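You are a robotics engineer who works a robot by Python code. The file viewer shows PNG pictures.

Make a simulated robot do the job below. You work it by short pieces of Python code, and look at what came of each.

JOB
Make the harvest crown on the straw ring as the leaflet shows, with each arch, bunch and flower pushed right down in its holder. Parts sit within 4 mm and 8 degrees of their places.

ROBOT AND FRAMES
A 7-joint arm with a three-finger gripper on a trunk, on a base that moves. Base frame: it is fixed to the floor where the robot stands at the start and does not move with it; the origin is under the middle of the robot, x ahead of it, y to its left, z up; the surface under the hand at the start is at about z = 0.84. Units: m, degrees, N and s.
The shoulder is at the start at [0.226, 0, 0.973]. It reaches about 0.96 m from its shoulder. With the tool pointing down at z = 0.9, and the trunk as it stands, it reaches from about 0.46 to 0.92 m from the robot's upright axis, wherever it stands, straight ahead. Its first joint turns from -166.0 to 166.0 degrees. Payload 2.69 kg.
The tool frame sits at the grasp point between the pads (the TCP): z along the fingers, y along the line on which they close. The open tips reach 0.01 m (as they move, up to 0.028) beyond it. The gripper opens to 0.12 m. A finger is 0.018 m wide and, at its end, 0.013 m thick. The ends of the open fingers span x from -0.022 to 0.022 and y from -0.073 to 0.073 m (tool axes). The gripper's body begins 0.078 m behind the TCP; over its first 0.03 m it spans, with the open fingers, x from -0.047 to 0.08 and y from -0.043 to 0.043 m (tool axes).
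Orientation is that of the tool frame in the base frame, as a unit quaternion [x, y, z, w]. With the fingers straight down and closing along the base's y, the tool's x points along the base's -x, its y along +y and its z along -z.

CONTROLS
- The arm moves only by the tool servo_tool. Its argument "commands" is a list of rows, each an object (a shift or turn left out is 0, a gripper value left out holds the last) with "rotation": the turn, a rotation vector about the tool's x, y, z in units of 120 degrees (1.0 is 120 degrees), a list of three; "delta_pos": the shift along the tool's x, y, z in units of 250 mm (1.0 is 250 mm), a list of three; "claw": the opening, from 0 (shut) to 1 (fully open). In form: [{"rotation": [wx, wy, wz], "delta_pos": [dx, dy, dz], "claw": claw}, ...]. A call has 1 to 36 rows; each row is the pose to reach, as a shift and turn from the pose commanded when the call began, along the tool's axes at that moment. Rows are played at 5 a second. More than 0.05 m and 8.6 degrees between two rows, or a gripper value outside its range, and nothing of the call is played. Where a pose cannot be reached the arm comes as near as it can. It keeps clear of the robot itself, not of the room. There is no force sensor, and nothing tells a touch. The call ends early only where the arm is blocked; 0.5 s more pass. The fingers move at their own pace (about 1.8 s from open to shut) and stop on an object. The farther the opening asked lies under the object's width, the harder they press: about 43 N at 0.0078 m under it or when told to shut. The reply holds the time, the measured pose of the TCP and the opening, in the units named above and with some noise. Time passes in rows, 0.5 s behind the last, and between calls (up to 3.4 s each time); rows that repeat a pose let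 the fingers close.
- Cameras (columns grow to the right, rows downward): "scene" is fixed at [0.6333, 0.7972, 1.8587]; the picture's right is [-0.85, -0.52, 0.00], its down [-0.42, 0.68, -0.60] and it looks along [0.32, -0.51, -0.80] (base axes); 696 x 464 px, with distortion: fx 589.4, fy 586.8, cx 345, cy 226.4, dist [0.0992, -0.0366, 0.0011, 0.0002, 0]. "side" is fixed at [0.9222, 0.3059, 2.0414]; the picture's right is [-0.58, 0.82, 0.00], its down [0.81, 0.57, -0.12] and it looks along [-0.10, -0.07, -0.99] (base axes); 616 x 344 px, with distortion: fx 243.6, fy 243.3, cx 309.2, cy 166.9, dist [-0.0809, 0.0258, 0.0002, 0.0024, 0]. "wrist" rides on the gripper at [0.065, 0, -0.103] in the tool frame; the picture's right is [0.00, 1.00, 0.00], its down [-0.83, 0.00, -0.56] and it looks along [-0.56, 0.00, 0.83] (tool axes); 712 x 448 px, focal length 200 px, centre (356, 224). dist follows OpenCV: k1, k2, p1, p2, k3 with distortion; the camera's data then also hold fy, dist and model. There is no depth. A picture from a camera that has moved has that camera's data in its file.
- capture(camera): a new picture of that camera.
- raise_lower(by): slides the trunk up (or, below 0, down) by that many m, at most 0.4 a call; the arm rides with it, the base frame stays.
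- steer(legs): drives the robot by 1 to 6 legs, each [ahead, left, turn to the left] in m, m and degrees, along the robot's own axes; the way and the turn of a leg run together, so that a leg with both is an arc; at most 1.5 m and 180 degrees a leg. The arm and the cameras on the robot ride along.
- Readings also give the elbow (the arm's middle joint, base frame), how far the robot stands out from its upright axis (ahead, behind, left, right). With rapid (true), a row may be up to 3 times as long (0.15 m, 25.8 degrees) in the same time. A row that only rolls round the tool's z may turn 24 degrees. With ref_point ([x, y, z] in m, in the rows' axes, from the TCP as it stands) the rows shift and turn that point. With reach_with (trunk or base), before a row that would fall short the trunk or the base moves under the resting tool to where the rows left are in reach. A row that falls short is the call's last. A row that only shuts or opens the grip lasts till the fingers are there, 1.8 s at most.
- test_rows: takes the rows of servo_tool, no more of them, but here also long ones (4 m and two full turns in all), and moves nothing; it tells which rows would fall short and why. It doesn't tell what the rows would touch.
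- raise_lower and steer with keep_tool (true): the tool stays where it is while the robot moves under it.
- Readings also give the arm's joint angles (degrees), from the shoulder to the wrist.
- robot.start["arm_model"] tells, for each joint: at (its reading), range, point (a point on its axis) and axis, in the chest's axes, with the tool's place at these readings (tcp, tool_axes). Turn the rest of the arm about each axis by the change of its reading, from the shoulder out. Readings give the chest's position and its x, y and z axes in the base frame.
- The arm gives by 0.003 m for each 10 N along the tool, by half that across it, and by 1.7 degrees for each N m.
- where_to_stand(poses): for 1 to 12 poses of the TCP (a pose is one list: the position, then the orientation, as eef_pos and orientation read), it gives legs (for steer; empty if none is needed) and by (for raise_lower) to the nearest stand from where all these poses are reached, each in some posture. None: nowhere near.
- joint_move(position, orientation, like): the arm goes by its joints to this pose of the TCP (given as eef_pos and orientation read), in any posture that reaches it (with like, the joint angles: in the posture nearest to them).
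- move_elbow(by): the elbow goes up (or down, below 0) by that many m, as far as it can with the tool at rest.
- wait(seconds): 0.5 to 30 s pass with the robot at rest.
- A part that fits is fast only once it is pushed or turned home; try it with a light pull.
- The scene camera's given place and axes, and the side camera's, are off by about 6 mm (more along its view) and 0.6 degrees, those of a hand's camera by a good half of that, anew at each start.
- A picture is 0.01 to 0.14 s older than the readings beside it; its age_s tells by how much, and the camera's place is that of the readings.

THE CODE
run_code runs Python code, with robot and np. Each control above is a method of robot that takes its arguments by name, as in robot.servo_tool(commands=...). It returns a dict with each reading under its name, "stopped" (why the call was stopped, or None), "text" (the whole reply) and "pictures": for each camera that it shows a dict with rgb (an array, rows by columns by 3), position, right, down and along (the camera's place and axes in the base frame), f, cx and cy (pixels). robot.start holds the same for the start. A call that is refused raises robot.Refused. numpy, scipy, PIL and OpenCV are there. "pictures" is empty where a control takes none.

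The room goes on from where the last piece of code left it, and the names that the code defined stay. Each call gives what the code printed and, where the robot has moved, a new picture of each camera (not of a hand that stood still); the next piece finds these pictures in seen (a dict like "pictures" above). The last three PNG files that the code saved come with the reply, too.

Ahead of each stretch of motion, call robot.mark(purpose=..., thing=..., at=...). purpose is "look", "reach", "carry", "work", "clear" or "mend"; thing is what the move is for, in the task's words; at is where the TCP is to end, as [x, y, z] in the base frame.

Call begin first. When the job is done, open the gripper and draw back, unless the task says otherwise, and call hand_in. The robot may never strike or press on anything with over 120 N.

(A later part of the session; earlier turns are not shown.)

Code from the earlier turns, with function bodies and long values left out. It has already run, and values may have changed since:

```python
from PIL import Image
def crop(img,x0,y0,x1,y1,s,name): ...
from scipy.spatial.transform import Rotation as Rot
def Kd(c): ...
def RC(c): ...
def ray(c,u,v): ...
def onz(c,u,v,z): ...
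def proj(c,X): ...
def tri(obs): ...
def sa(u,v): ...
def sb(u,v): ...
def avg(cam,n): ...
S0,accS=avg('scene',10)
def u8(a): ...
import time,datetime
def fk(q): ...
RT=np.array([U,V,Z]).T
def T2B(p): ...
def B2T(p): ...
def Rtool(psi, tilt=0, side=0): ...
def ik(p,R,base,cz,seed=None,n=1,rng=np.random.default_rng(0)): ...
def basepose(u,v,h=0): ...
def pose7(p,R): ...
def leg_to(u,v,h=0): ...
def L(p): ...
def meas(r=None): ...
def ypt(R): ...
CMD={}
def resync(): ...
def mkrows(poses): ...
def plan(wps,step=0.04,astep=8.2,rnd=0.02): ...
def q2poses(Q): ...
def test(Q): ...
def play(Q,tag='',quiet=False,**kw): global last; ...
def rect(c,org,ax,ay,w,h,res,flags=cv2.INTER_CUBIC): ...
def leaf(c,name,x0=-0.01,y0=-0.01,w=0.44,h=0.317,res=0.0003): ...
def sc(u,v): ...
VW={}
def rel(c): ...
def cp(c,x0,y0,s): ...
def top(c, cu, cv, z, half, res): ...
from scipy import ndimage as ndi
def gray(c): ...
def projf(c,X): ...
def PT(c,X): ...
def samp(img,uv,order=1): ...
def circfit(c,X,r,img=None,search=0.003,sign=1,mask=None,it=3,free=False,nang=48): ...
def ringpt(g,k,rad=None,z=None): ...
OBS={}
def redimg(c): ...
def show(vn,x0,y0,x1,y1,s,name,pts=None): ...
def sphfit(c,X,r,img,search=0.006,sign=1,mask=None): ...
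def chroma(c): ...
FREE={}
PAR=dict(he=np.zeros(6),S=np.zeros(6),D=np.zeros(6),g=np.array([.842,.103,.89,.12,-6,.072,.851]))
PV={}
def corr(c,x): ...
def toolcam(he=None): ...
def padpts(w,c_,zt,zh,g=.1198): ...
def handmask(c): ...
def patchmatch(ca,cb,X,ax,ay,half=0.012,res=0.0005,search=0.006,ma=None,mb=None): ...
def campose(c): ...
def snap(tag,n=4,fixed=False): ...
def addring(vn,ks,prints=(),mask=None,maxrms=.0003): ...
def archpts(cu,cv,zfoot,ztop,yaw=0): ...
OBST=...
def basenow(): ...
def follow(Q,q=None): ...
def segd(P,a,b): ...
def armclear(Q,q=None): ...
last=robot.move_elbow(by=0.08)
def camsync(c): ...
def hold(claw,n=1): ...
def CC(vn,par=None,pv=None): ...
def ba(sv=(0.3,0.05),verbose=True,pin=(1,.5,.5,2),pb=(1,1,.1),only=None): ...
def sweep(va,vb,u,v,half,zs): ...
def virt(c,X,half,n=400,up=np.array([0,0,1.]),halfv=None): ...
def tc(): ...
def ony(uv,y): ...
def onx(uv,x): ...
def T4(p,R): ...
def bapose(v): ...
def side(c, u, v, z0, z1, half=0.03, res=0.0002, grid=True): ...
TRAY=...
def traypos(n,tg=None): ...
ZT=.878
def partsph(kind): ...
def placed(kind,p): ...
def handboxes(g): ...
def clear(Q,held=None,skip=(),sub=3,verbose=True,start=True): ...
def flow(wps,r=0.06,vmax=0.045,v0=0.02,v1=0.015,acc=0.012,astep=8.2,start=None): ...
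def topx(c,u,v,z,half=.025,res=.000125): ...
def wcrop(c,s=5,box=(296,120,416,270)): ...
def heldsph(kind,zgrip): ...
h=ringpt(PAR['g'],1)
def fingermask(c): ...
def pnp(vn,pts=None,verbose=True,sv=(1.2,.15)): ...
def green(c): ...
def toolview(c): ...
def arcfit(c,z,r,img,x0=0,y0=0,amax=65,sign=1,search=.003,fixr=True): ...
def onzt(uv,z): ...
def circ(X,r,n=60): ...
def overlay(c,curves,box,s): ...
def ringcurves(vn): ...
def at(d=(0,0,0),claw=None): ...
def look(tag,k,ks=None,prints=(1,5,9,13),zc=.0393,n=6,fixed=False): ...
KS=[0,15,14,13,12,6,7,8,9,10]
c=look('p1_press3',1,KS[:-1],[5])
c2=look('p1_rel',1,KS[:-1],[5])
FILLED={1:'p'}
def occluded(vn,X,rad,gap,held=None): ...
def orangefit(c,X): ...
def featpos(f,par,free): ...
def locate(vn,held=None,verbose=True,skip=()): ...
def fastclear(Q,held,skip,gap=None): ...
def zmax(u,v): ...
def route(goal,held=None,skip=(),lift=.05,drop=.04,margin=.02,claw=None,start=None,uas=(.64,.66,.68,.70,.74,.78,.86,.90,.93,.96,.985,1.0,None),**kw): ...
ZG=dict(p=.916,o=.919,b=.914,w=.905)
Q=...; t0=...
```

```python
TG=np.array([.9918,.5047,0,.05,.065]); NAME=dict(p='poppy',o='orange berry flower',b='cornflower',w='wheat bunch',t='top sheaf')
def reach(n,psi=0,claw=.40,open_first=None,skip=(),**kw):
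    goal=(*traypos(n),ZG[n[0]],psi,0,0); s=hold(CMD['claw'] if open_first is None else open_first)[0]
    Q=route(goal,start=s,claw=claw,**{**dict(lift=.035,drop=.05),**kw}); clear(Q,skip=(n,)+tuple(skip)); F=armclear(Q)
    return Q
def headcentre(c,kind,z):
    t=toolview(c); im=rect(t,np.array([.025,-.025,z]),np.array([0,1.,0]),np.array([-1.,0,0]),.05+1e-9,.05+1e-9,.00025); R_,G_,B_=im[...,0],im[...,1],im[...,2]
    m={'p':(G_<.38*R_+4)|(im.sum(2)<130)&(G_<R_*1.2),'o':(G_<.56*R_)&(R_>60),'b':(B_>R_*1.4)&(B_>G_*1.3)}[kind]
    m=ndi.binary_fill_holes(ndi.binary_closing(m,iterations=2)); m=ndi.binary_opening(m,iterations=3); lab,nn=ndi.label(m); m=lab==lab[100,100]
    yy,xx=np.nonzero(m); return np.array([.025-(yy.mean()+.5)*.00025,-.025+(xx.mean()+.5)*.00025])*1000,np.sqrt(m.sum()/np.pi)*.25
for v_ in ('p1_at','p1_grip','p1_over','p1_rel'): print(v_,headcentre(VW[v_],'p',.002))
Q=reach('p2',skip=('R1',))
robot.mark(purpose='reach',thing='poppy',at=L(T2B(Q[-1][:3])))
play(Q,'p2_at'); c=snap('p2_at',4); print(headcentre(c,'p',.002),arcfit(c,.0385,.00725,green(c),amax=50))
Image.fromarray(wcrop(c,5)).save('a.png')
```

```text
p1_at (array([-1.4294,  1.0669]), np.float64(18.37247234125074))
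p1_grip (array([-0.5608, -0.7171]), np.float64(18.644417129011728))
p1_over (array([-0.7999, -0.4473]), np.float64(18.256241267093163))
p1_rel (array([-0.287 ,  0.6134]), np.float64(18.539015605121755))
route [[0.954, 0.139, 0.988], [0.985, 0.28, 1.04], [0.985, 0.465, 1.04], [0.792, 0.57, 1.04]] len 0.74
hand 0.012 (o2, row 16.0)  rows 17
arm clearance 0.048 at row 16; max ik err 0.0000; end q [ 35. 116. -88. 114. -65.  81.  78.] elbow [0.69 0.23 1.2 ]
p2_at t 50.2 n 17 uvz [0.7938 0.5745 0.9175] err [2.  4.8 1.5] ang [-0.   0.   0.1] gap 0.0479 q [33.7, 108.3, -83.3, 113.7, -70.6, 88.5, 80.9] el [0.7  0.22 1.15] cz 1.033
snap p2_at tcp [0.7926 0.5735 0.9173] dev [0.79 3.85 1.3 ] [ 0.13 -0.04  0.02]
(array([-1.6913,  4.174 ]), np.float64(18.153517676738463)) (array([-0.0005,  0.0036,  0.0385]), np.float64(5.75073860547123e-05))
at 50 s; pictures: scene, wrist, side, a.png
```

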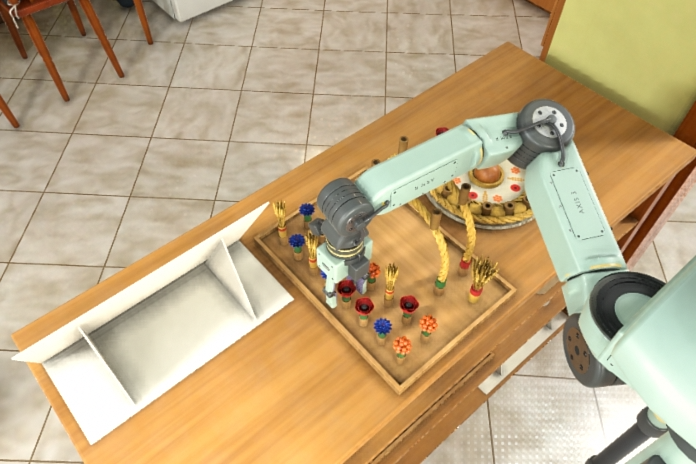

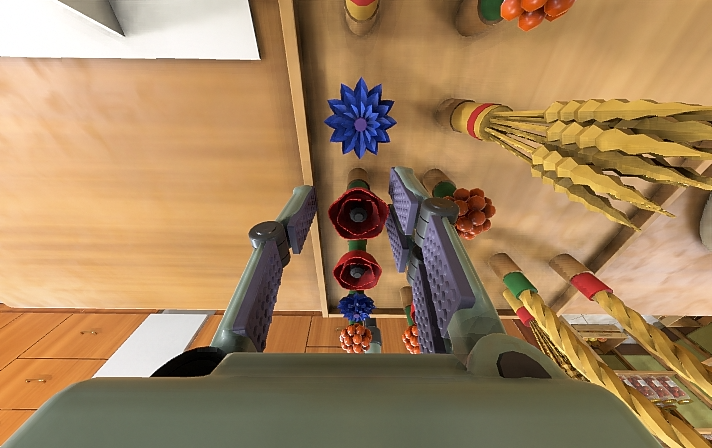

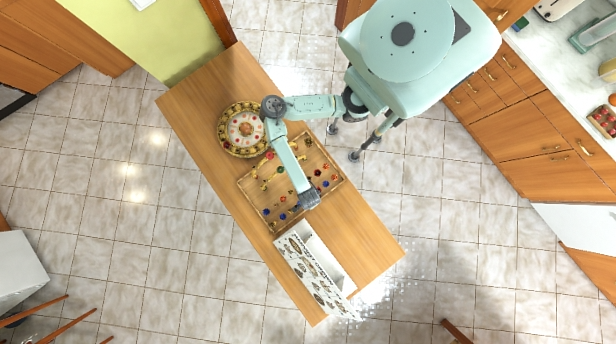

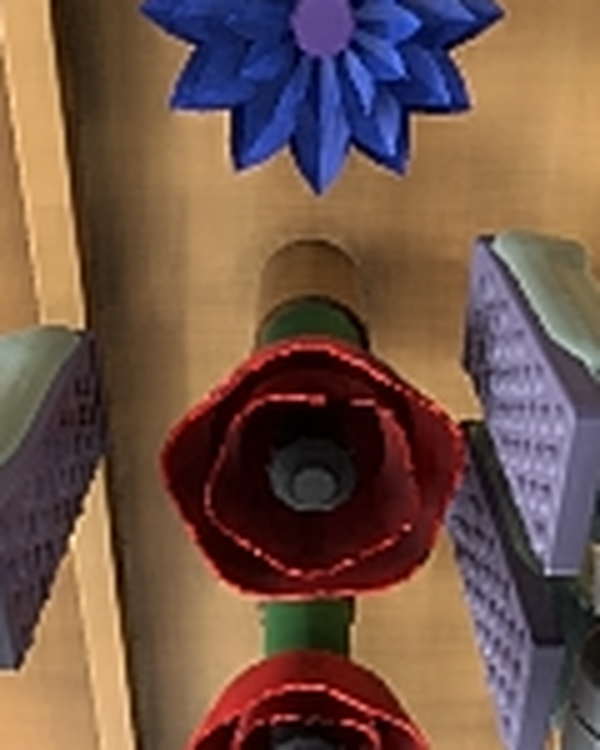

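```python
def armclear_z(u,v,z,ez,names=('red','green')):
    base,cz=basenow(); sh=B2T([base[0]+.2246*np.cos(np.radians(base[2])),base[1]+.2246*np.sin(np.radians(base[2])),cz]); w=np.array([u,v,z+.2354]); d=w-sh; n=np.linalg.norm(d); d/=n
    e1=np.cross(d,[0,0,1]); e1/=np.linalg.norm(e1); e2=np.cross(e1,d); r_=np.sqrt(.3618**2-n*n/4); m=(sh+w)/2; s=np.clip((ez-m[2])/(r_*e2[2]),-1,1); el=m+r_*(s*e2+np.sqrt(1-s*s)*e1)
    P=np.concatenate([OBST[k] for k in names if k in OBST]); return round(float((segd(P[:,:3],el,w)-P[:,3]).min()),3),el.round(2)
print({n:armclear_z(*traypos(n),ZG[n[0]],ZG[n[0]]+.23)[0] for n in TRAY})
print(armclear_z(*traypos('p2'),.916,1.15))
crop(u8(seen['scene']['rgb']),310,90,590,260,5,'a.png')
```

```text
{'b1': 0.057, 'p1': 0.054, 'o1': 0.048, 'w3': 0.039, 'o2': 0.064, 'w4': 0.059, 'p4': 0.087, 'o3': 0.11, 'w1': 0.034, 'b2': 0.042, 'w2': 0.034, 'b3': 0.054, 'p2': 0.06, 'p3': 0.064, 'b4': 0.071, 'o4': 0.084}
(0.063, array([0.7 , 0.22, 1.15]))
at 50 s; pictures: a.png
```

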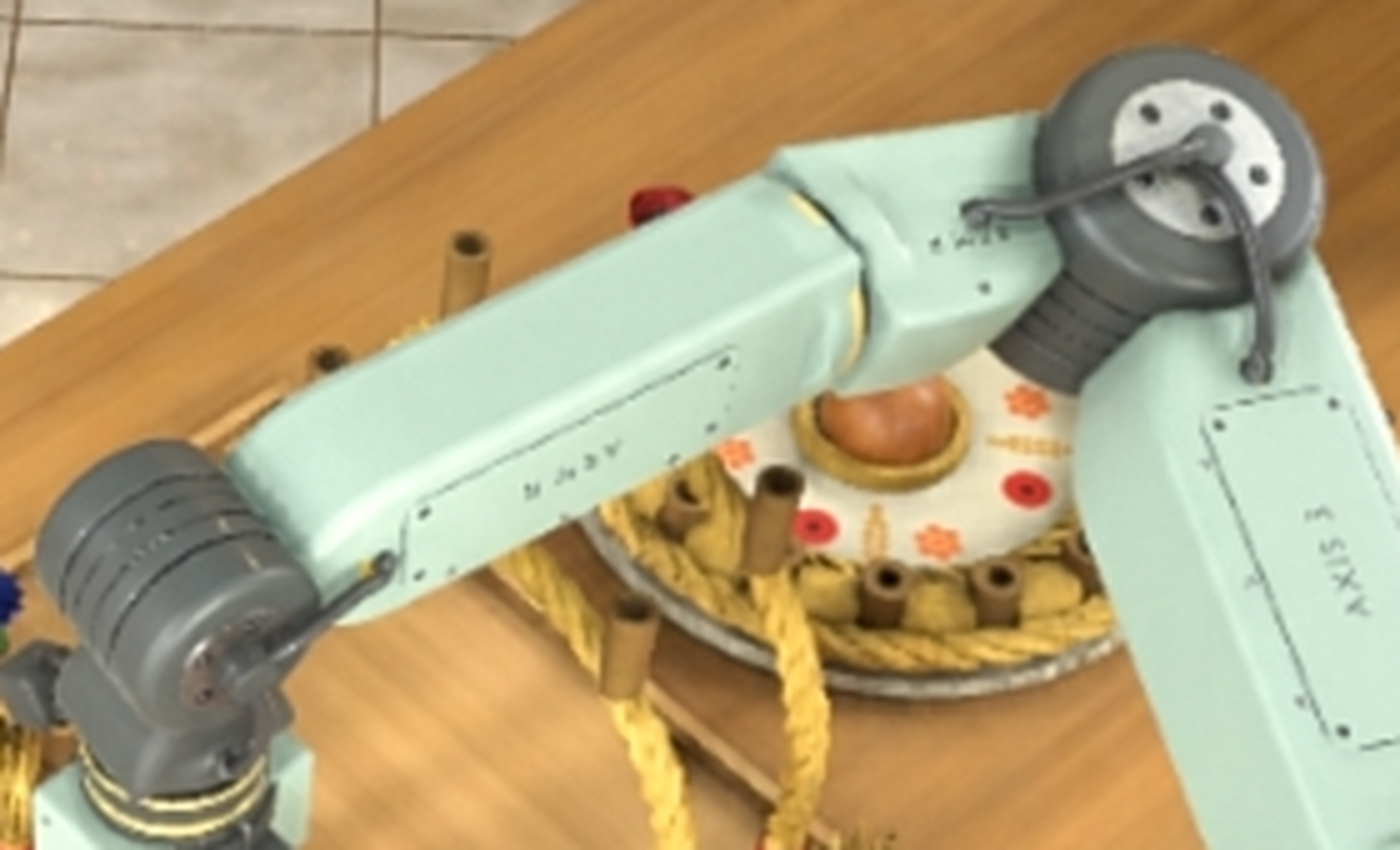

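```python
DEV=[(np.array([.942,.504,.915]),np.array([.8,1.5,2.0])),(np.array([.955,.139,.965]),np.array([2.6,.6,.5])),(np.array([.85,.125,1.02]),np.array([.2,.6,.7])),(np.array([.845,.105,.92]),np.array([.5,-.2,0])),(np.array([.792,.57,.916]),np.array([.8,4.4,1.5]))]
def devat(p):
    X=np.array([d[0] for d in DEV]); Y=np.array([d[1] for d in DEV]); w=1/(np.linalg.norm((X-p)*[1,1,.7],axis=1)+.03)**3; return (w@Y)/w.sum()/1000
def tool2t(d):
    return (RT.T@CMD['R'])@np.array(d,float)
CLOSE=dict(p=.24,o=.225,b=.235,w=.09); HC=dict(p=.002,o=.002,b=.003); GAP=dict(p=.034,o=.032,b=.034,w=.016)
def grip(n,corr_xy=(0,0),dz=0):
    d=tool2t([corr_xy[0],corr_xy[1],0])+[0,0,dz]; rows=[]
    if np.linalg.norm(d)>.0007: rows=[at(d)]
    else: d=np.zeros(3)
    rows.append(at(d,CLOSE[n[0]])); play(np.array(rows),n+'_grip'); c=snap(n+'_grip',4); return c
def carry(n,k,psi=0,hover=.034,**kw):
    kind=n[0]; zg=ZG[kind]+.001-ZT; held=(heldsph(kind,zg),GAP[kind]); OBST[n]=OBST[n][-1:]
    h=ringpt(PAR['g'],k); goal=h+[0,0,zg+hover]; goal=goal-devat(goal)
    Q=route((*goal,psi,0,0),held=held,skip=(n,),**{**dict(lift=.04,drop=.015,v0=.012),**kw}); clear(Q[2:],held,skip=(n,),start=False); armclear(Q)
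    robot.mark(purpose='carry',thing=NAME[kind],at=L(T2B(h+[0,0,zg]))); return Q,held
def aim(tag,k,held,zc,fixed=False):
    c=snap(tag,6,fixed); p,R=locate(tag,held[0],skip=(k,)); DEV.append((B2T(CMD['p']),(p-B2T(CMD['p']))*1000))
    hl=(ringpt(PAR['g'],k)-p)@R; X,e=arcfit(c,zc,.00725,green(c),amax=50); print('  hole in tool',(hl*1000).round(2),'collar',(X*1000).round(2),round(e*1000,2)); return c,hl,X
c=grip('p2',(-.0006,.0045)); print(headcentre(c,'p',.002),arcfit(c,.039,.00725,green(c),amax=50))
if .031<last['finger_gap']<.036:
    Q,held=carry('p2',13); play(Q,'p2_over'); c,hl,X=aim('p2_over',13,held,.039); print(headcentre(c,'p',.002))
    Image.fromarray(overlay(c,ringcurves('p2_over'),(306,140,406,240),8)).save('a.png')
```

```text
p2_grip t 51.5 n 2 uvz [0.792  0.5686 0.9174] err [0.8 3.4 1.4] ang [-0.   0.   0.1] gap 0.0331 q [34.8, 108.3, -83.1, 114.5, -70.5, 88.4, 80.5] el [0.7  0.22 1.15] cz 1.033
snap p2_grip tcp [0.7931 0.5672 0.9161] dev [1.88 2.01 0.05] [0.13 0.01 0.21]
(array([-0.9195, -0.9329]), np.float64(18.570109664306354)) (array([-0.0005, -0.0017,  0.039 ]), np.float64(9.587588532290681e-05))
route [[0.791, 0.565, 0.981], [0.78, 0.465, 1.16], [0.78, 0.28, 1.16], [0.874, -0.011, 1.004]] len 0.84
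hand 0.017 (w4, row 0.3) part 0.011 (ringh, row 18.0) rows 19
arm clearance 0.033 at row 0; max ik err 0.0001; end q [ 74.  99. -77.  68. -86. 106.  -5.] elbow [0.53 0.05 1.1 ]
p2_over t 56.3 n 21 uvz [ 0.8752 -0.0086  0.9662] err [1.  2.1 2.5] ang [-0.   0.   0.1] gap 0.0328 q [74.2, 102.1, -80.3, 67.6, -82.2, 103.4, -4.7] el [0.53 0.06 1.11] cz 1.0322
snap p2_over tcp [ 0.8748 -0.0079  0.967 ] dev [0.57 2.77 3.29] [ 0.1  -0.05  0.08]
  feats ['h0', 'h3', 'h4', 'h5', 'h6', 'h7', 'h10', 'h11', 'h15', 'r1', 'r5', 'r13', 'o3', 'o7', 'o15']
pnp p2_over 15 rms 0.07 pv [ 1.26 -2.31  0.65 -0.1  -0.11 -0.09] tcp [ 0.8761 -0.0089  0.9653] dev [1.95 1.75 1.58] [0.24 0.06 0.09]
  hole in tool [-1.03  1.79 74.22] collar [ 0.23 -1.82 39.  ] 0.51
(array([-1.7993, -0.9291]), np.float64(18.61825625707596))
at 56 s; pictures: scene, wrist, side, a.png
```

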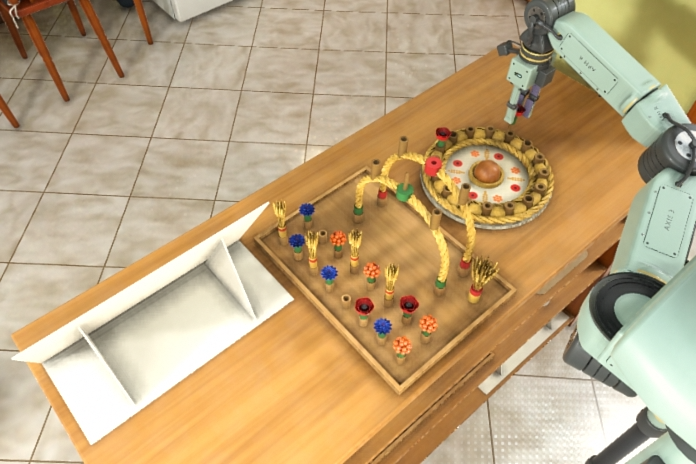

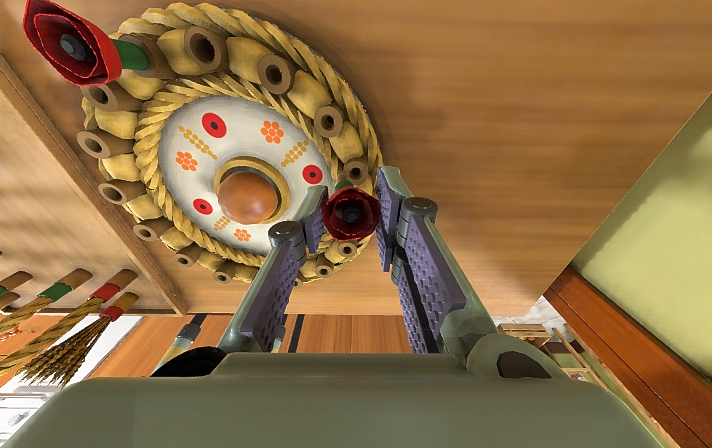

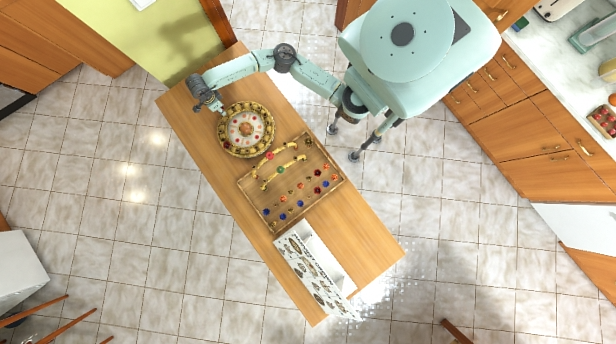

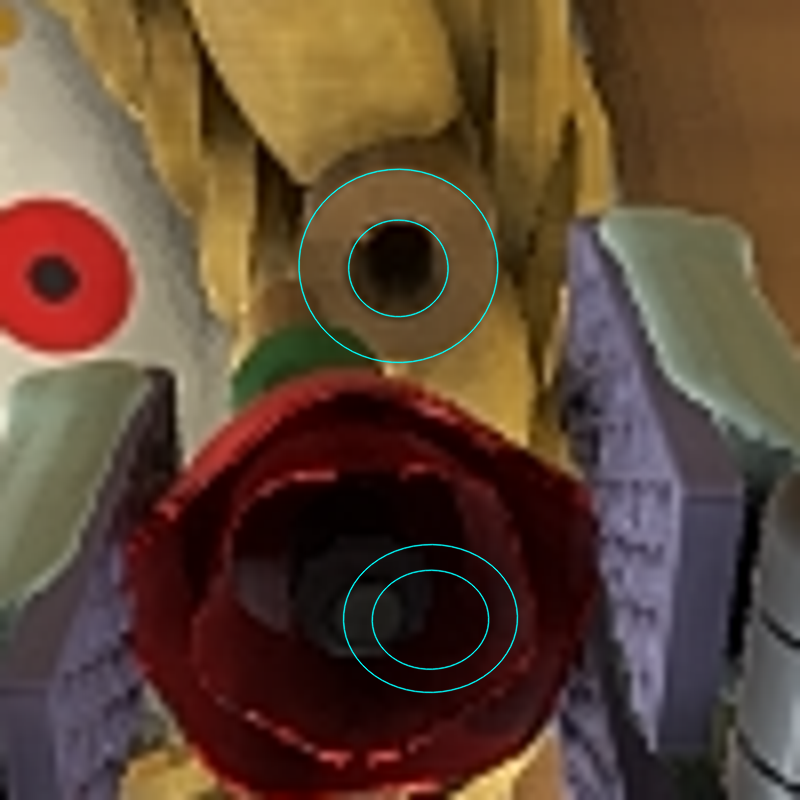

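```python
Image.fromarray(np.hstack([wcrop(VW[v_],7,(306,150,406,260)) for v_ in ('p2_grip','p2_over')])).save('a.png')
Sn,_=avg('scene',6); d=np.abs(Sn['rgb']/Sn['rgb'][250:380,260:500].mean((0,1))-S0['rgb']/S0['rgb'][250:380,260:500].mean((0,1))).mean(2)
Image.fromarray(u8(d[110:400,240:570]*500)).resize((990,870)).save('b.png')
print(Q[:6,:3].round(3))
print(arcfit(VW['p2_over'],.0385,.00725,green(VW['p2_over']),y0=-.006,amax=50))
```

```text
[[0.791 0.565 0.933]
 [0.791 0.565 0.961]
 [0.79  0.556 0.998]
 [0.788 0.535 1.035]
 [0.785 0.514 1.073]
 [0.783 0.493 1.11 ]]
(array([-0.0011, -0.0062,  0.0385]), np.float64(9.824031057018899e-05))
at 56 s; pictures: a.png, b.png
```

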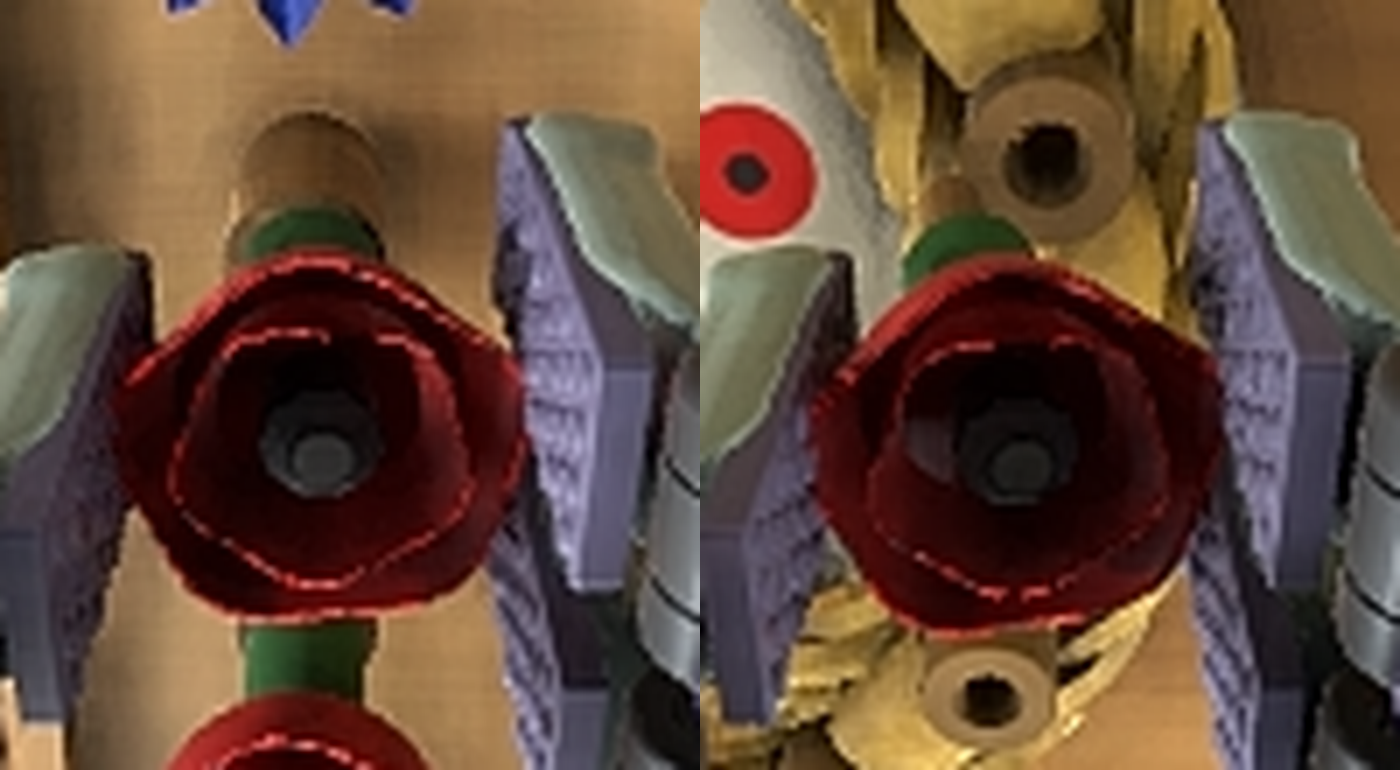

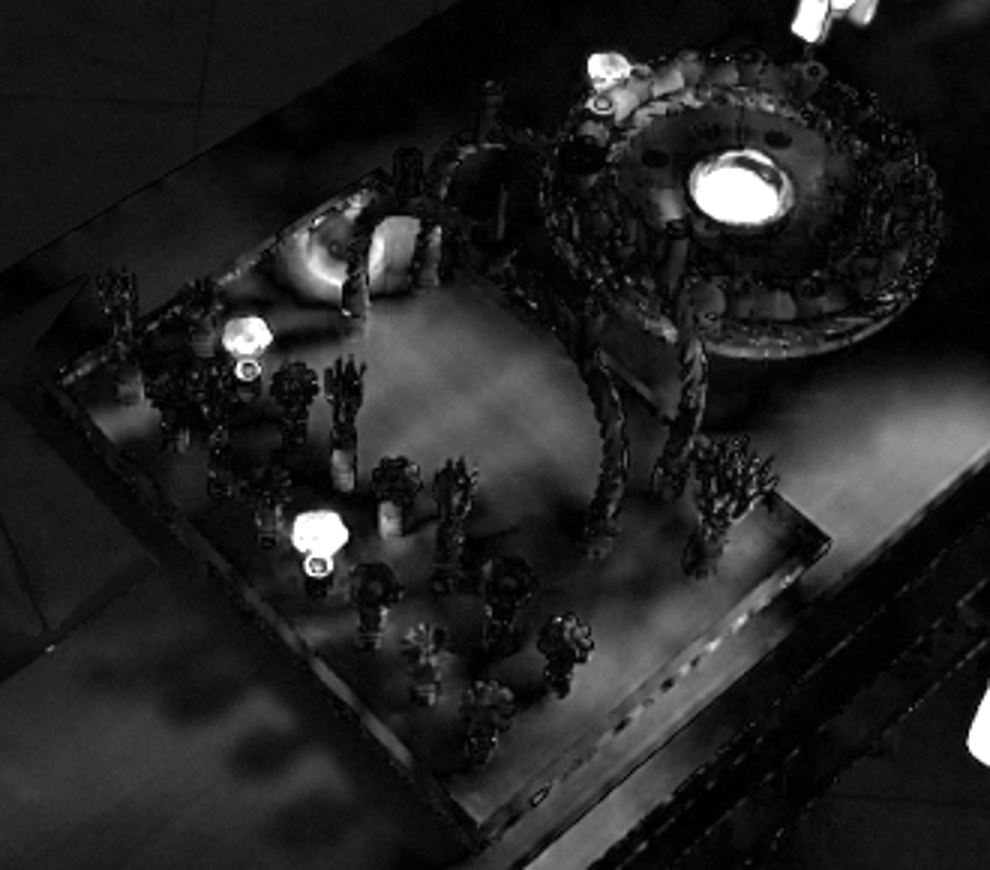

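```python
def q_of(p,R):
    psi,t,s=ypt(R); psi+=360*round((CMD['psi']-psi)/360); return np.r_[p,psi,t,s,CMD['claw']]
def align(vn,tip,d,target,upright=True):
    """row that puts the tool point 'tip' at target with the tool direction d pointing down"""
    c=VW[vn]; p=c['ptrue']; R=RT.T@c['Rtrue']; dw=R@(d/np.linalg.norm(d)); ax=np.cross(dw,[0,0,-1.]); ang=np.arcsin(np.linalg.norm(ax))
    dR=Rot.from_rotvec(ax/np.linalg.norm(ax)*ang).as_matrix() if upright else np.eye(3)
    pn=target-dR@R@tip; pc,Rc=c['cmd']; return q_of(B2T(pc)+pn-p,RT@dR@RT.T@Rc)
def lerp(a,b,n): return np.array([a+(b-a)*(i+1)/n for i in range(n)])
h=ringpt(PAR['g'],13)
print(onzt((341.3,174.6),.0595)*1000)
q=align('p2_over',np.array([-.0008,-.0096,.0595]),np.array([.012,-.15,1]),h+[0,0,.008]); print(q)
robot.mark(purpose='mend',thing='poppy',at=L(T2B(q[:3])))
play(lerp(hold(CMD['claw'])[0],q,2),'p2_over2'); c=snap('p2_over2',6); p,R=locate('p2_over2',held[0],skip=(13,))
print('hole',(h-p)@R*1000,arcfit(c,.0385,.00725,green(c),y0=-.006,amax=50),headcentre(c,'p',.002))
Image.fromarray(overlay(c,ringcurves('p2_over2'),(306,150,406,240),9)).save('a.png')
```

```text
[ 2.8619 -9.855  59.5   ]
[ 0.8746 -0.0128  0.9577 -0.0468  0.6099 -8.7671  0.24  ]
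p2_over2 t 57.2 n 2 uvz [ 0.8761 -0.0094  0.9609] err [1.5 3.5 3.2] ang [ 0.1  0.7 -8.5] gap 0.0328 q [74.9, 103.7, -83.0, 73.7, -87.3, 101.1, -1.1] el [0.52 0.05 1.12] cz 1.0322
snap p2_over2 tcp [ 0.8761 -0.0091  0.9586] dev [1.47 3.75 0.91] [0.35 0.23 0.11]
  feats ['h0', 'h4', 'h5', 'h6', 'h7', 'h10', 'h11', 'h15', 'r1', 'r5', 'r13', 'o3', 'o7', 'o15']
pnp p2_over2 14 rms 0.09 pv [ 3.15 -0.43 -1.19  0.05 -0.09 -0.11] tcp [ 0.8772 -0.0119  0.9597] dev [2.61 0.94 2.02] [0.48 0.18 0.15]
hole [ -1.2251 -11.3635  67.779 ] (array([-0.0011, -0.0063,  0.0385]), np.float64(9.276150528087019e-05)) (array([-2.2944, -0.2005]), np.float64(18.961827728688974))
at 57 s; pictures: scene, wrist, side, a.png
```

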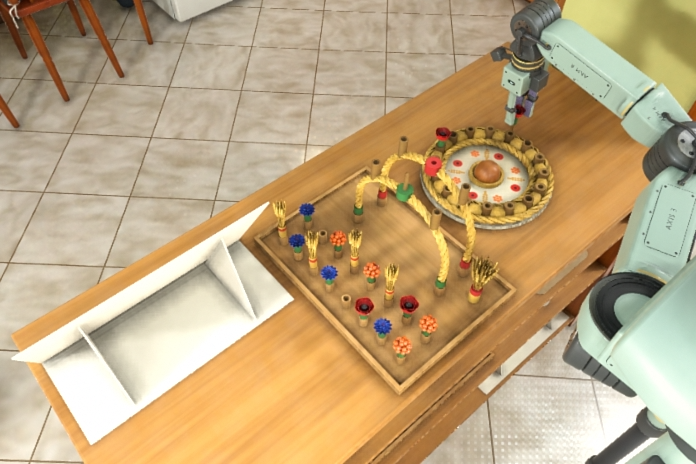

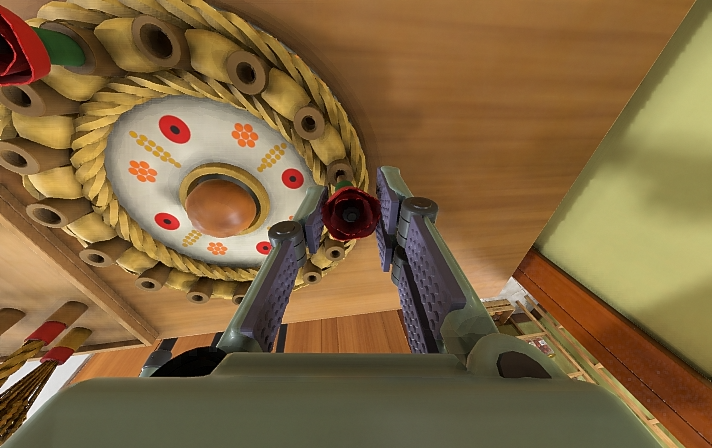

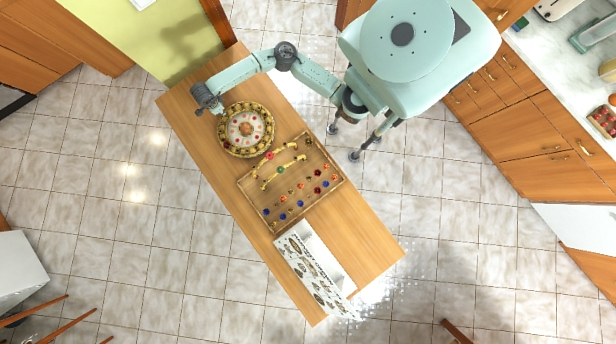

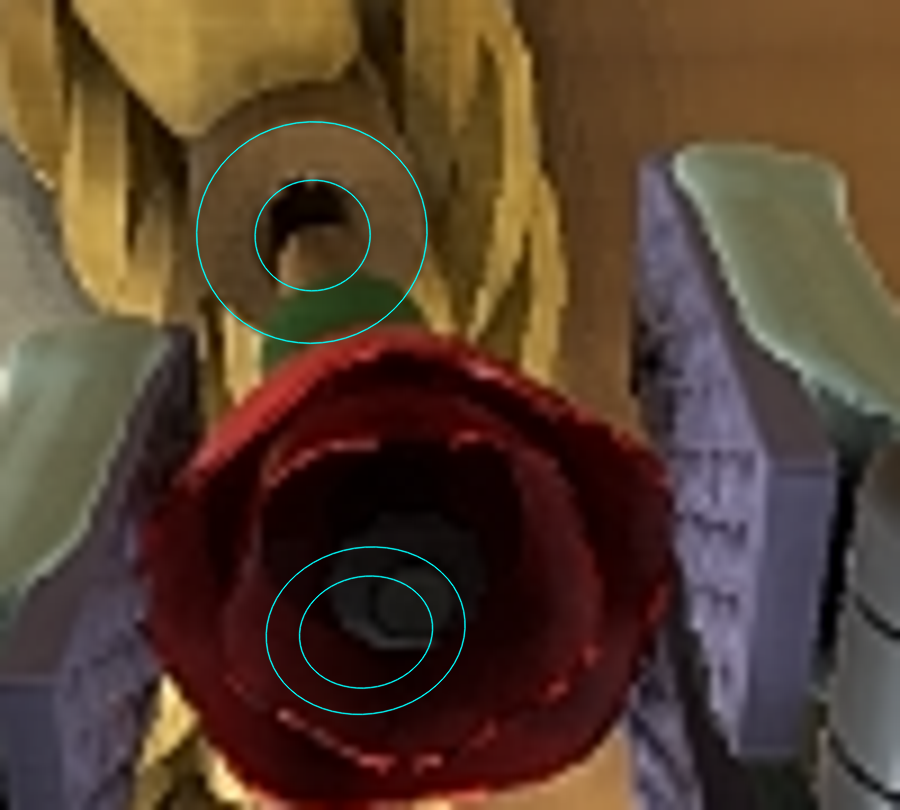

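```python
def insert(vn,k,tip,d,zc,target=None,over=.0055,upright=False,stem=.0215):
    """tip: stem tip in the tool frame; zc: distance from the tip up to the collar"""
    h=ringpt(PAR['g'],k) if target is None else target; c=VW[vn]; ztip=(c['ptrue']+RT.T@c['Rtrue']@tip)[2]; gapz=ztip-h[2]
    q=align(vn,tip,d,h,upright); rows=[]
    for dz in ([gapz*.5] if gapz>.006 else [])+[-.003,-.012,-stem+.001,-stem-over*.6,-stem-over,-stem-over,-stem-.0012]:
        r_=q.copy(); r_[2]+=dz; rows.append(r_)
    print('  lateral fix',((q-hold(0)[0])[:2]*1000).round(2),'gap %.1f'%(gapz*1000)); return np.array(rows)
Q=insert('p2_over2',13,np.array([-.0008,-.0096,.0595]),np.array([.012,-.15,1]),0,stem=.0213)
robot.mark(purpose='work',thing='poppy',at=L(T2B(Q[-1][:3])))
play(Q,'p2_in'); c=snap('p2_in',6); FILLED[13]='p'; p,R=locate('p2_in',held[0]); print('hole',(h-p)@R*1000,arcfit(c,.0385,.00725,green(c),y0=-.006,amax=50),headcentre(c,'p',.002))
Image.fromarray(overlay(c,ringcurves('p2_in'),(306,150,406,240),7)).save('a.png')
```

```text
lateral fix [-0.54  0.55] gap 8.4
p2_in t 59.1 n 8 uvz [ 0.8767 -0.0103  0.9282] err [2.6 1.9 1.4] ang [ 0.1  1.  -8.7] gap 0.0328 q [75.6, 101.5, -84.8, 75.9, -88.8, 98.8, 0.1] el [0.52 0.05 1.11] cz 1.0321
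snap p2_in tcp [ 0.8762 -0.0108  0.9277] dev [2.15 1.52 0.89] [0.13 0.38 0.15]
  feats ['h5', 'h6', 'h7', 'h10', 'h11', 'h15', 'r1', 'r5', 'r13', 'o3', 'o15']
pnp p2_in 11 rms 0.10 pv [ 1.43 -0.12 -0.31  0.02 -0.06 -0.02] tcp [ 0.8765 -0.012   0.928 ] dev [2.48 0.25 1.25] [0.19 0.36 0.14]
hole [-0.8763 -7.118  36.3389] (array([-0.0013, -0.0059,  0.0385]), np.float64(0.00010087377873236263)) (array([-0.3104, -0.9555]), np.float64(20.41925958904957))
at 59 s; pictures: scene, wrist, side, a.png
```

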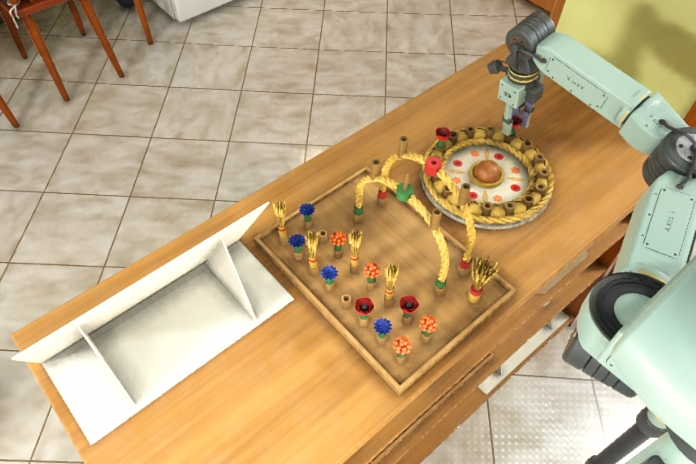

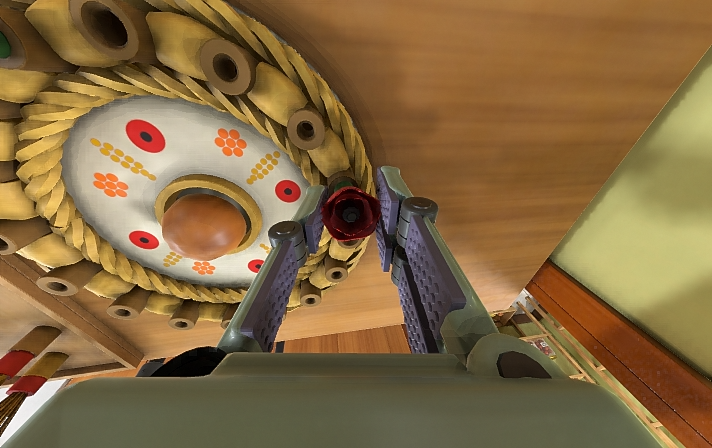

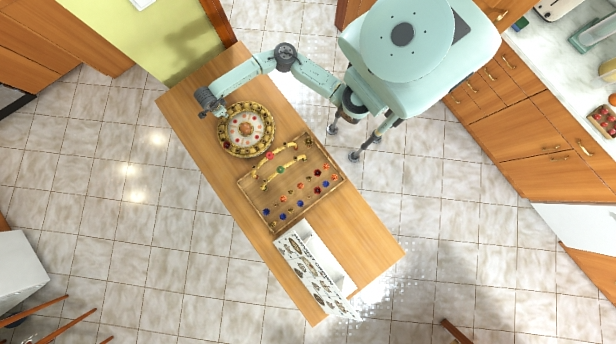

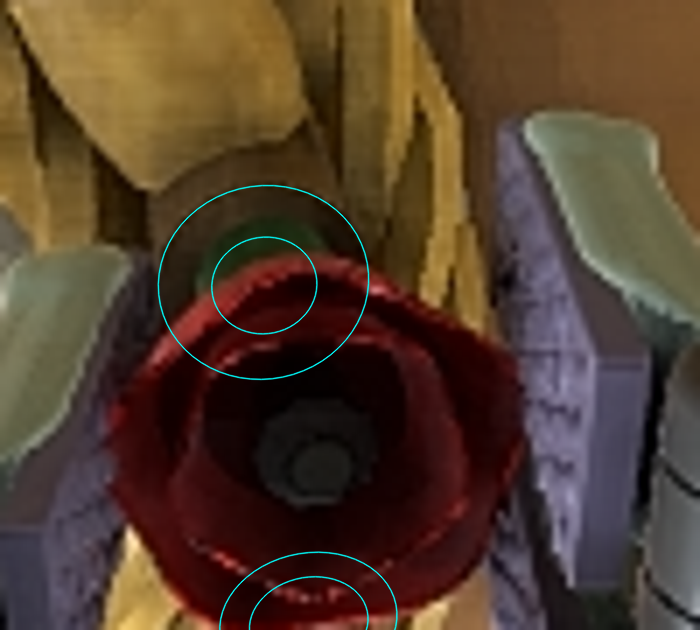

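```python
def release(k,kind,claw=.42,ease=0.):
    rows=([at((0,0,ease))] if ease else [])+[at((0,0,ease),claw)]
    robot.mark(purpose='clear',thing=NAME[kind],at=L(T2B(rows[-1][:3]+[0,0,.04]))); play(np.array(rows),'rel%s'%k,quiet=True)
    if isinstance(k,int): OBST['R%d'%k]=placed(kind,ringpt(PAR['g'],k)); FILLED[k]=kind
def reach(n,psi=0,claw=.40,skip=(),dz=0,**kw):
    goal=np.r_[traypos(n),ZG[n[0]]+dz+.0015]; goal=goal-devat(goal)
    Q=route((*goal,psi,0,0),claw=claw,**{**dict(lift=.035,drop=.05),**kw}); clear(Q,skip=(n,)+tuple(skip)); print('forearm centre line',armclear_z(*Q[-1][:3],Q[-1][2]+.23))
    robot.mark(purpose='reach',thing=NAME[n[0]],at=L(T2B(Q[-1][:3]))); return Q
def seepart(n,tag=None):
    c=snap(tag or n+'_at',4); hc=headcentre(c,n[0],HC[n[0]]); zc=ZG[n[0]]+.0015-ZT; X,e=arcfit(c,zc,.00725,green(c),y0=hc[0][1]/1000,amax=50); print('  head',hc[0].round(2),round(hc[1],1),'collar',(X*1000).round(2),round(e*1000,2)); return c,hc[0]/1000,X
release(13,'p',.44); c=snap('p2_rel',4); locate('p2_rel')
Q=reach('p3',skip=('R13',)); play(Q,'p3_at'); c,hc,X=seepart('p3'); Image.fromarray(wcrop(c,4)).save('a.png')
```

```text
snap p2_rel tcp [ 0.8747 -0.0118  0.9285] dev [0.63 0.52 1.76] [0.16 0.36 0.1 ]
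  feats ['h5', 'h6', 'h7', 'h9', 'h10', 'h11', 'h15', 'r1', 'r5', 'o3', 'o15']
pnp p2_rel 11 rms 0.14 pv [ 1.37 -1.15 -0.04  0.06 -0.04 -0.01] tcp [ 0.8758 -0.0131  0.928 ] dev [ 1.71 -0.84  1.27] [0.2 0.3 0.1]
route [[0.874, -0.012, 0.987], [0.68, 0.28, 1.08], [0.68, 0.465, 1.08], [0.741, 0.565, 1.051]] len 0.86
hand 0.002 (w4, row 18.7)  rows 20
forearm centre line (0.065, array([0.7 , 0.21, 1.15]))
p3_at t 64.4 n 20 uvz [0.7419 0.5686 0.917 ] err [0.9 3.1 1. ] ang [-0.  -0.1  0. ] gap 0.0485 q [35.9, 106.4, -79.1, 122.9, -70.4, 90.0, 88.6] el [0.7  0.21 1.14] cz 1.0324
snap p3_at tcp [0.7409 0.5683 0.9159] dev [-0.05  2.83 -0.11] [-0.03  0.04  0.  ]
  head [-0.3  -2.98] 18.4 collar [-0.35 -3.03 39.5 ] 0.22
at 64 s; pictures: scene, wrist, side, a.png
```

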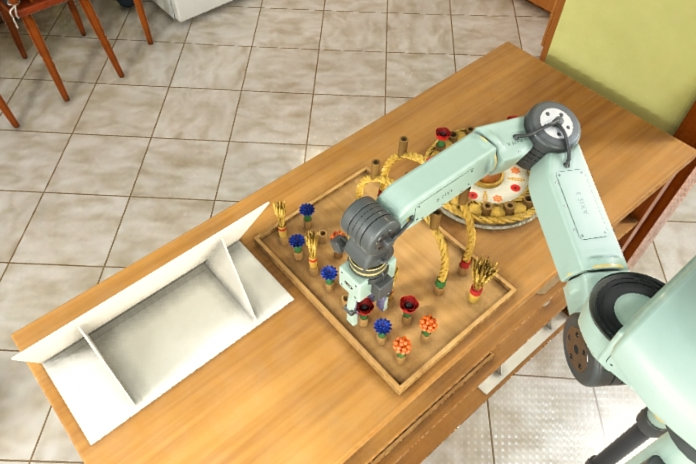

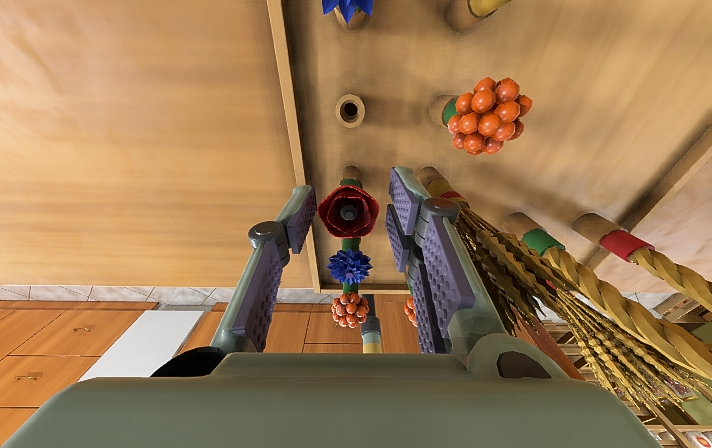

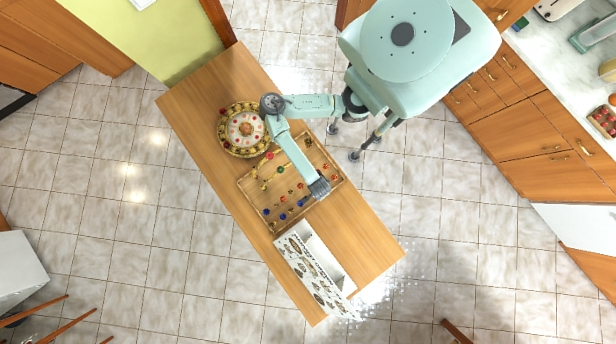

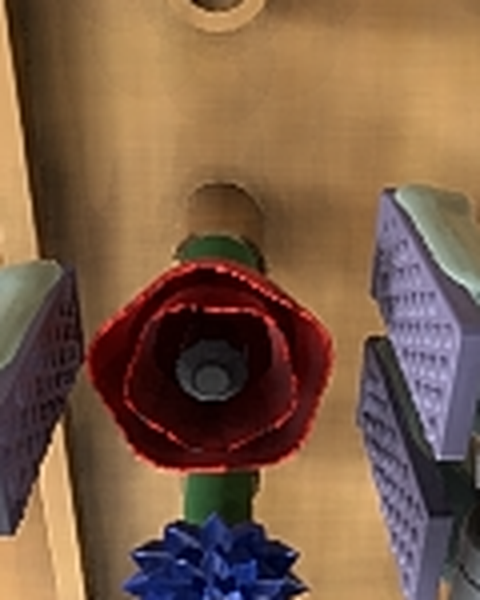

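```python
def inhand(c,kind,zc,y0=0):
    hc=headcentre(c,kind,HC[kind]); X,e=arcfit(c,zc,.00725,green(c),y0=y0,amax=50,search=.004)
    if e>.0002:
        alt=[arcfit(c,zc,.00725,green(c),x0=x_,y0=y_,amax=50) for y_ in(-.006,-.003,.003,.006) for x_ in (-.004,0,.003)]; X,e=min(alt+[(X,e)],key=lambda t:t[1])
    print('  head',hc[0].round(2),round(hc[1],1),'collar',(X*1000).round(2),round(e*1000,2)); return hc[0]/1000,X
c=grip('p3',(.0003,-.0024)); inhand(c,'p',.0385)
robot.mark(purpose='carry',thing='poppy',at=L(T2B(ringpt(PAR['g'],9)+[0,0,.039])))
play(np.array([at((0,0,d)) for d in (.006,.014,.024,.036)]),'p3_out'); c=snap('p3_out',4); inhand(c,'p',.0385)
Image.fromarray(np.hstack([wcrop(VW[v_],7,(306,130,406,250)) for v_ in ('p3_grip','p3_out')])).save('a.png')
```

```text
p3_grip t 65.6 n 2 uvz [0.7411 0.5705 0.9168] err [-0.2  2.7  0.8] ang [-0.  -0.1  0. ] gap 0.0337 q [35.6, 106.5, -79.1, 122.7, -70.3, 90.0, 88.7] el [0.7  0.21 1.14] cz 1.0324
snap p3_grip tcp [0.7425 0.5687 0.9162] dev [1.21 0.87 0.24] [ 0.15  0.08 -0.01]
  head [-0.76 -1.06] 18.7 collar [ 0.29  0.34 38.5 ] 0.06
p3_out t 66.8 n 4 uvz [0.7418 0.5703 0.9554] err [0.5 2.5 3.4] ang [ 0.1 -0.1  0. ] gap 0.0337 q [35.8, 109.0, -74.9, 120.3, -66.1, 92.8, 87.6] el [0.7  0.21 1.16] cz 1.0324
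snap p3_out tcp [0.7417 0.5706 0.9535] dev [0.43 2.79 1.5 ] [ 0.09  0.04 -0.  ]
  head [-0.7  -0.57] 18.4 collar [ 0.1  -0.18 38.5 ] 0.16
at 67 s; pictures: scene, wrist, side, a.png
```

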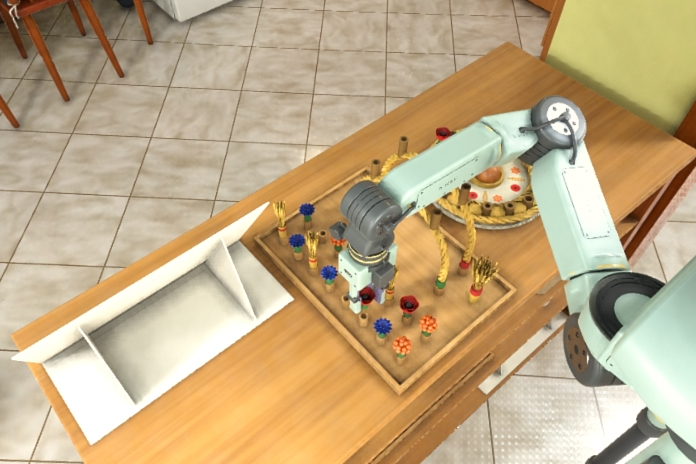

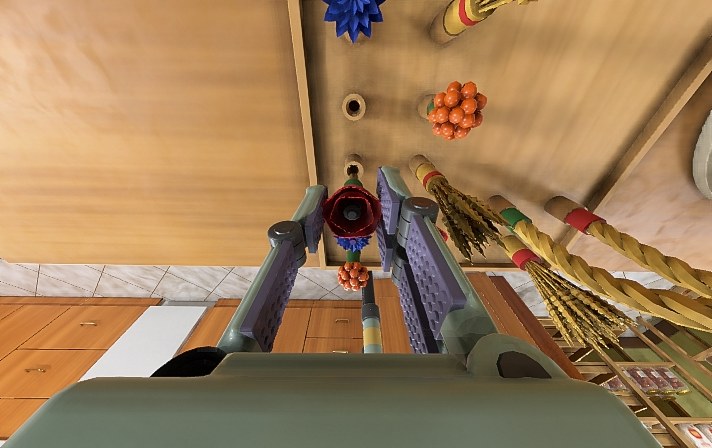

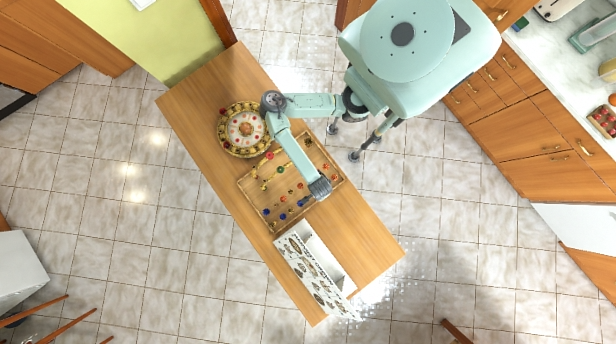

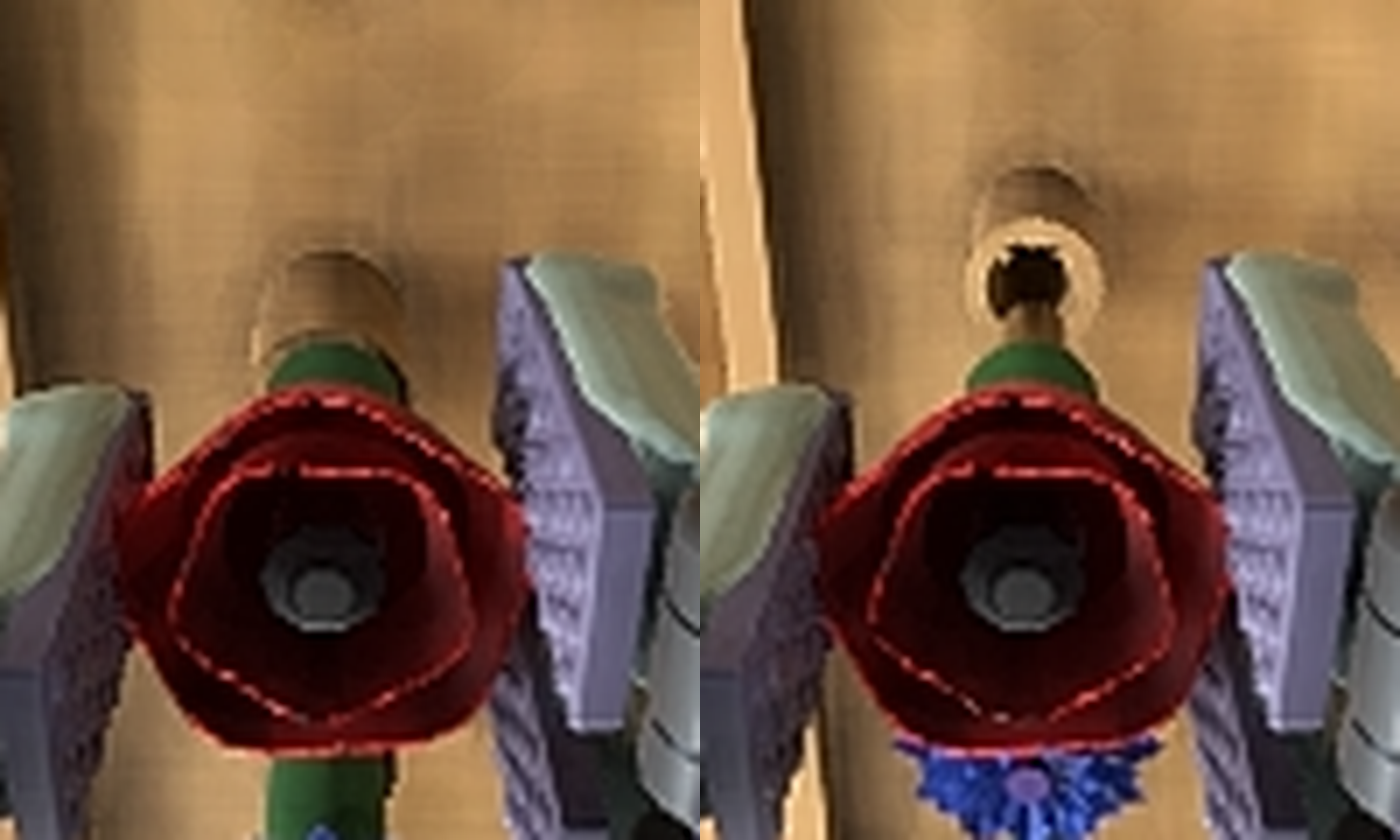

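```python
def carry(n,k,psi=0,hover=.031,extract=True,**kw):
    kind=n[0]; zg=ZG[kind]+.001-ZT; held=(heldsph(kind,zg),GAP[kind]); OBST[n]=OBST[n][-1:]
    h=ringpt(PAR['g'],k) if isinstance(k,int) else k; goal=h+[0,0,zg+hover]; goal=goal-devat(goal)
    pre=np.array([at((0,0,d)) for d in (.006,.014,.024,.037)]) if extract else np.zeros((0,7))
    Q=route((*goal,psi,0,0),held=held,skip=(n,),start=pre[-1] if extract else None,**{**dict(lift=.018,drop=.018,v0=.014),**kw}); clear(Q,held,skip=(n,),start=False); Q=np.r_[pre,Q]
    robot.mark(purpose='carry',thing=NAME[kind],at=L(T2B(h+[0,0,zg]))); return Q,held
def aim(n,k,held,zc,tag=None):
    tag=tag or n+'_over'; c=snap(tag,6); p,R=locate(tag,held[0],skip=(k,)); DEV.append((B2T(CMD['p']),(p-B2T(CMD['p']))*1000))
    hd,X=inhand(c,n[0],zc); base=np.array([*HEAD0[n[0]],0]); d=(X-base)/zc; tip=X+d*.0215; hl=(ringpt(PAR['g'],k)-p)@R
    print('  hole',(hl*1000).round(2),'tip',(tip*1000).round(2),'lean deg',np.degrees(d[:2]).round(1))
    Image.fromarray(overlay(c,ringcurves(tag)[2*k:2*k+2]+[(projf(tc(),circ(tip,.0039)),(255,0,255))],(318,152,390,212),9)).save('a.png'); return tip,d
HEAD0=dict(p=(-.0005,-.0005),o=(-.0005,-.0005),b=(-.0005,-.0005))
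Q,held=carry('p3',9,extract=False); play(Q,'p3_over'); tip,d=aim('p3',9,held,.0385)
```

```text
route [[0.741, 0.568, 1.055], [0.68, 0.465, 1.08], [0.68, 0.28, 1.08], [0.724, 0.069, 1.003]] len 0.68
hand 0.017 (w4, row 0.0) part 0.007 (ringh, row 16.0) rows 17
p3_over t 70.7 n 17 uvz [0.7267 0.0706 0.9644] err [2.2 1.7 4. ] ang [-0.  -0.1  0. ] gap 0.0337 q [100.4, 104.6, -75.3, 107.9, -71.5, 99.0, 10.9] el [0.37 0.04 1.13] cz 1.0333
snap p3_over tcp [0.7265 0.0685 0.9635] dev [ 2.02 -0.4   3.04] [-0.01 -0.05 -0.03]
  feats ['h5', 'h6', 'h7', 'h8', 'h10', 'h11', 'r5', 'r9', 'o7', 'o11']
pnp p3_over 10 rms 0.11 pv [ 0.53 -0.56  0.17  0.02 -0.12 -0.12] tcp [0.7269 0.0682 0.963 ] dev [ 2.42 -0.66  2.58] [ 0.16 -0.06  0.  ]
  head [-1.18  0.62] 18.4 collar [ 0.27 -0.12 38.5 ] 0.14
  hole [-1.63 -1.02 71.97] tip [ 0.69  0.09 60.  ] lean deg [1.1 0.6]
at 71 s; pictures: scene, wrist, side, a.png
```

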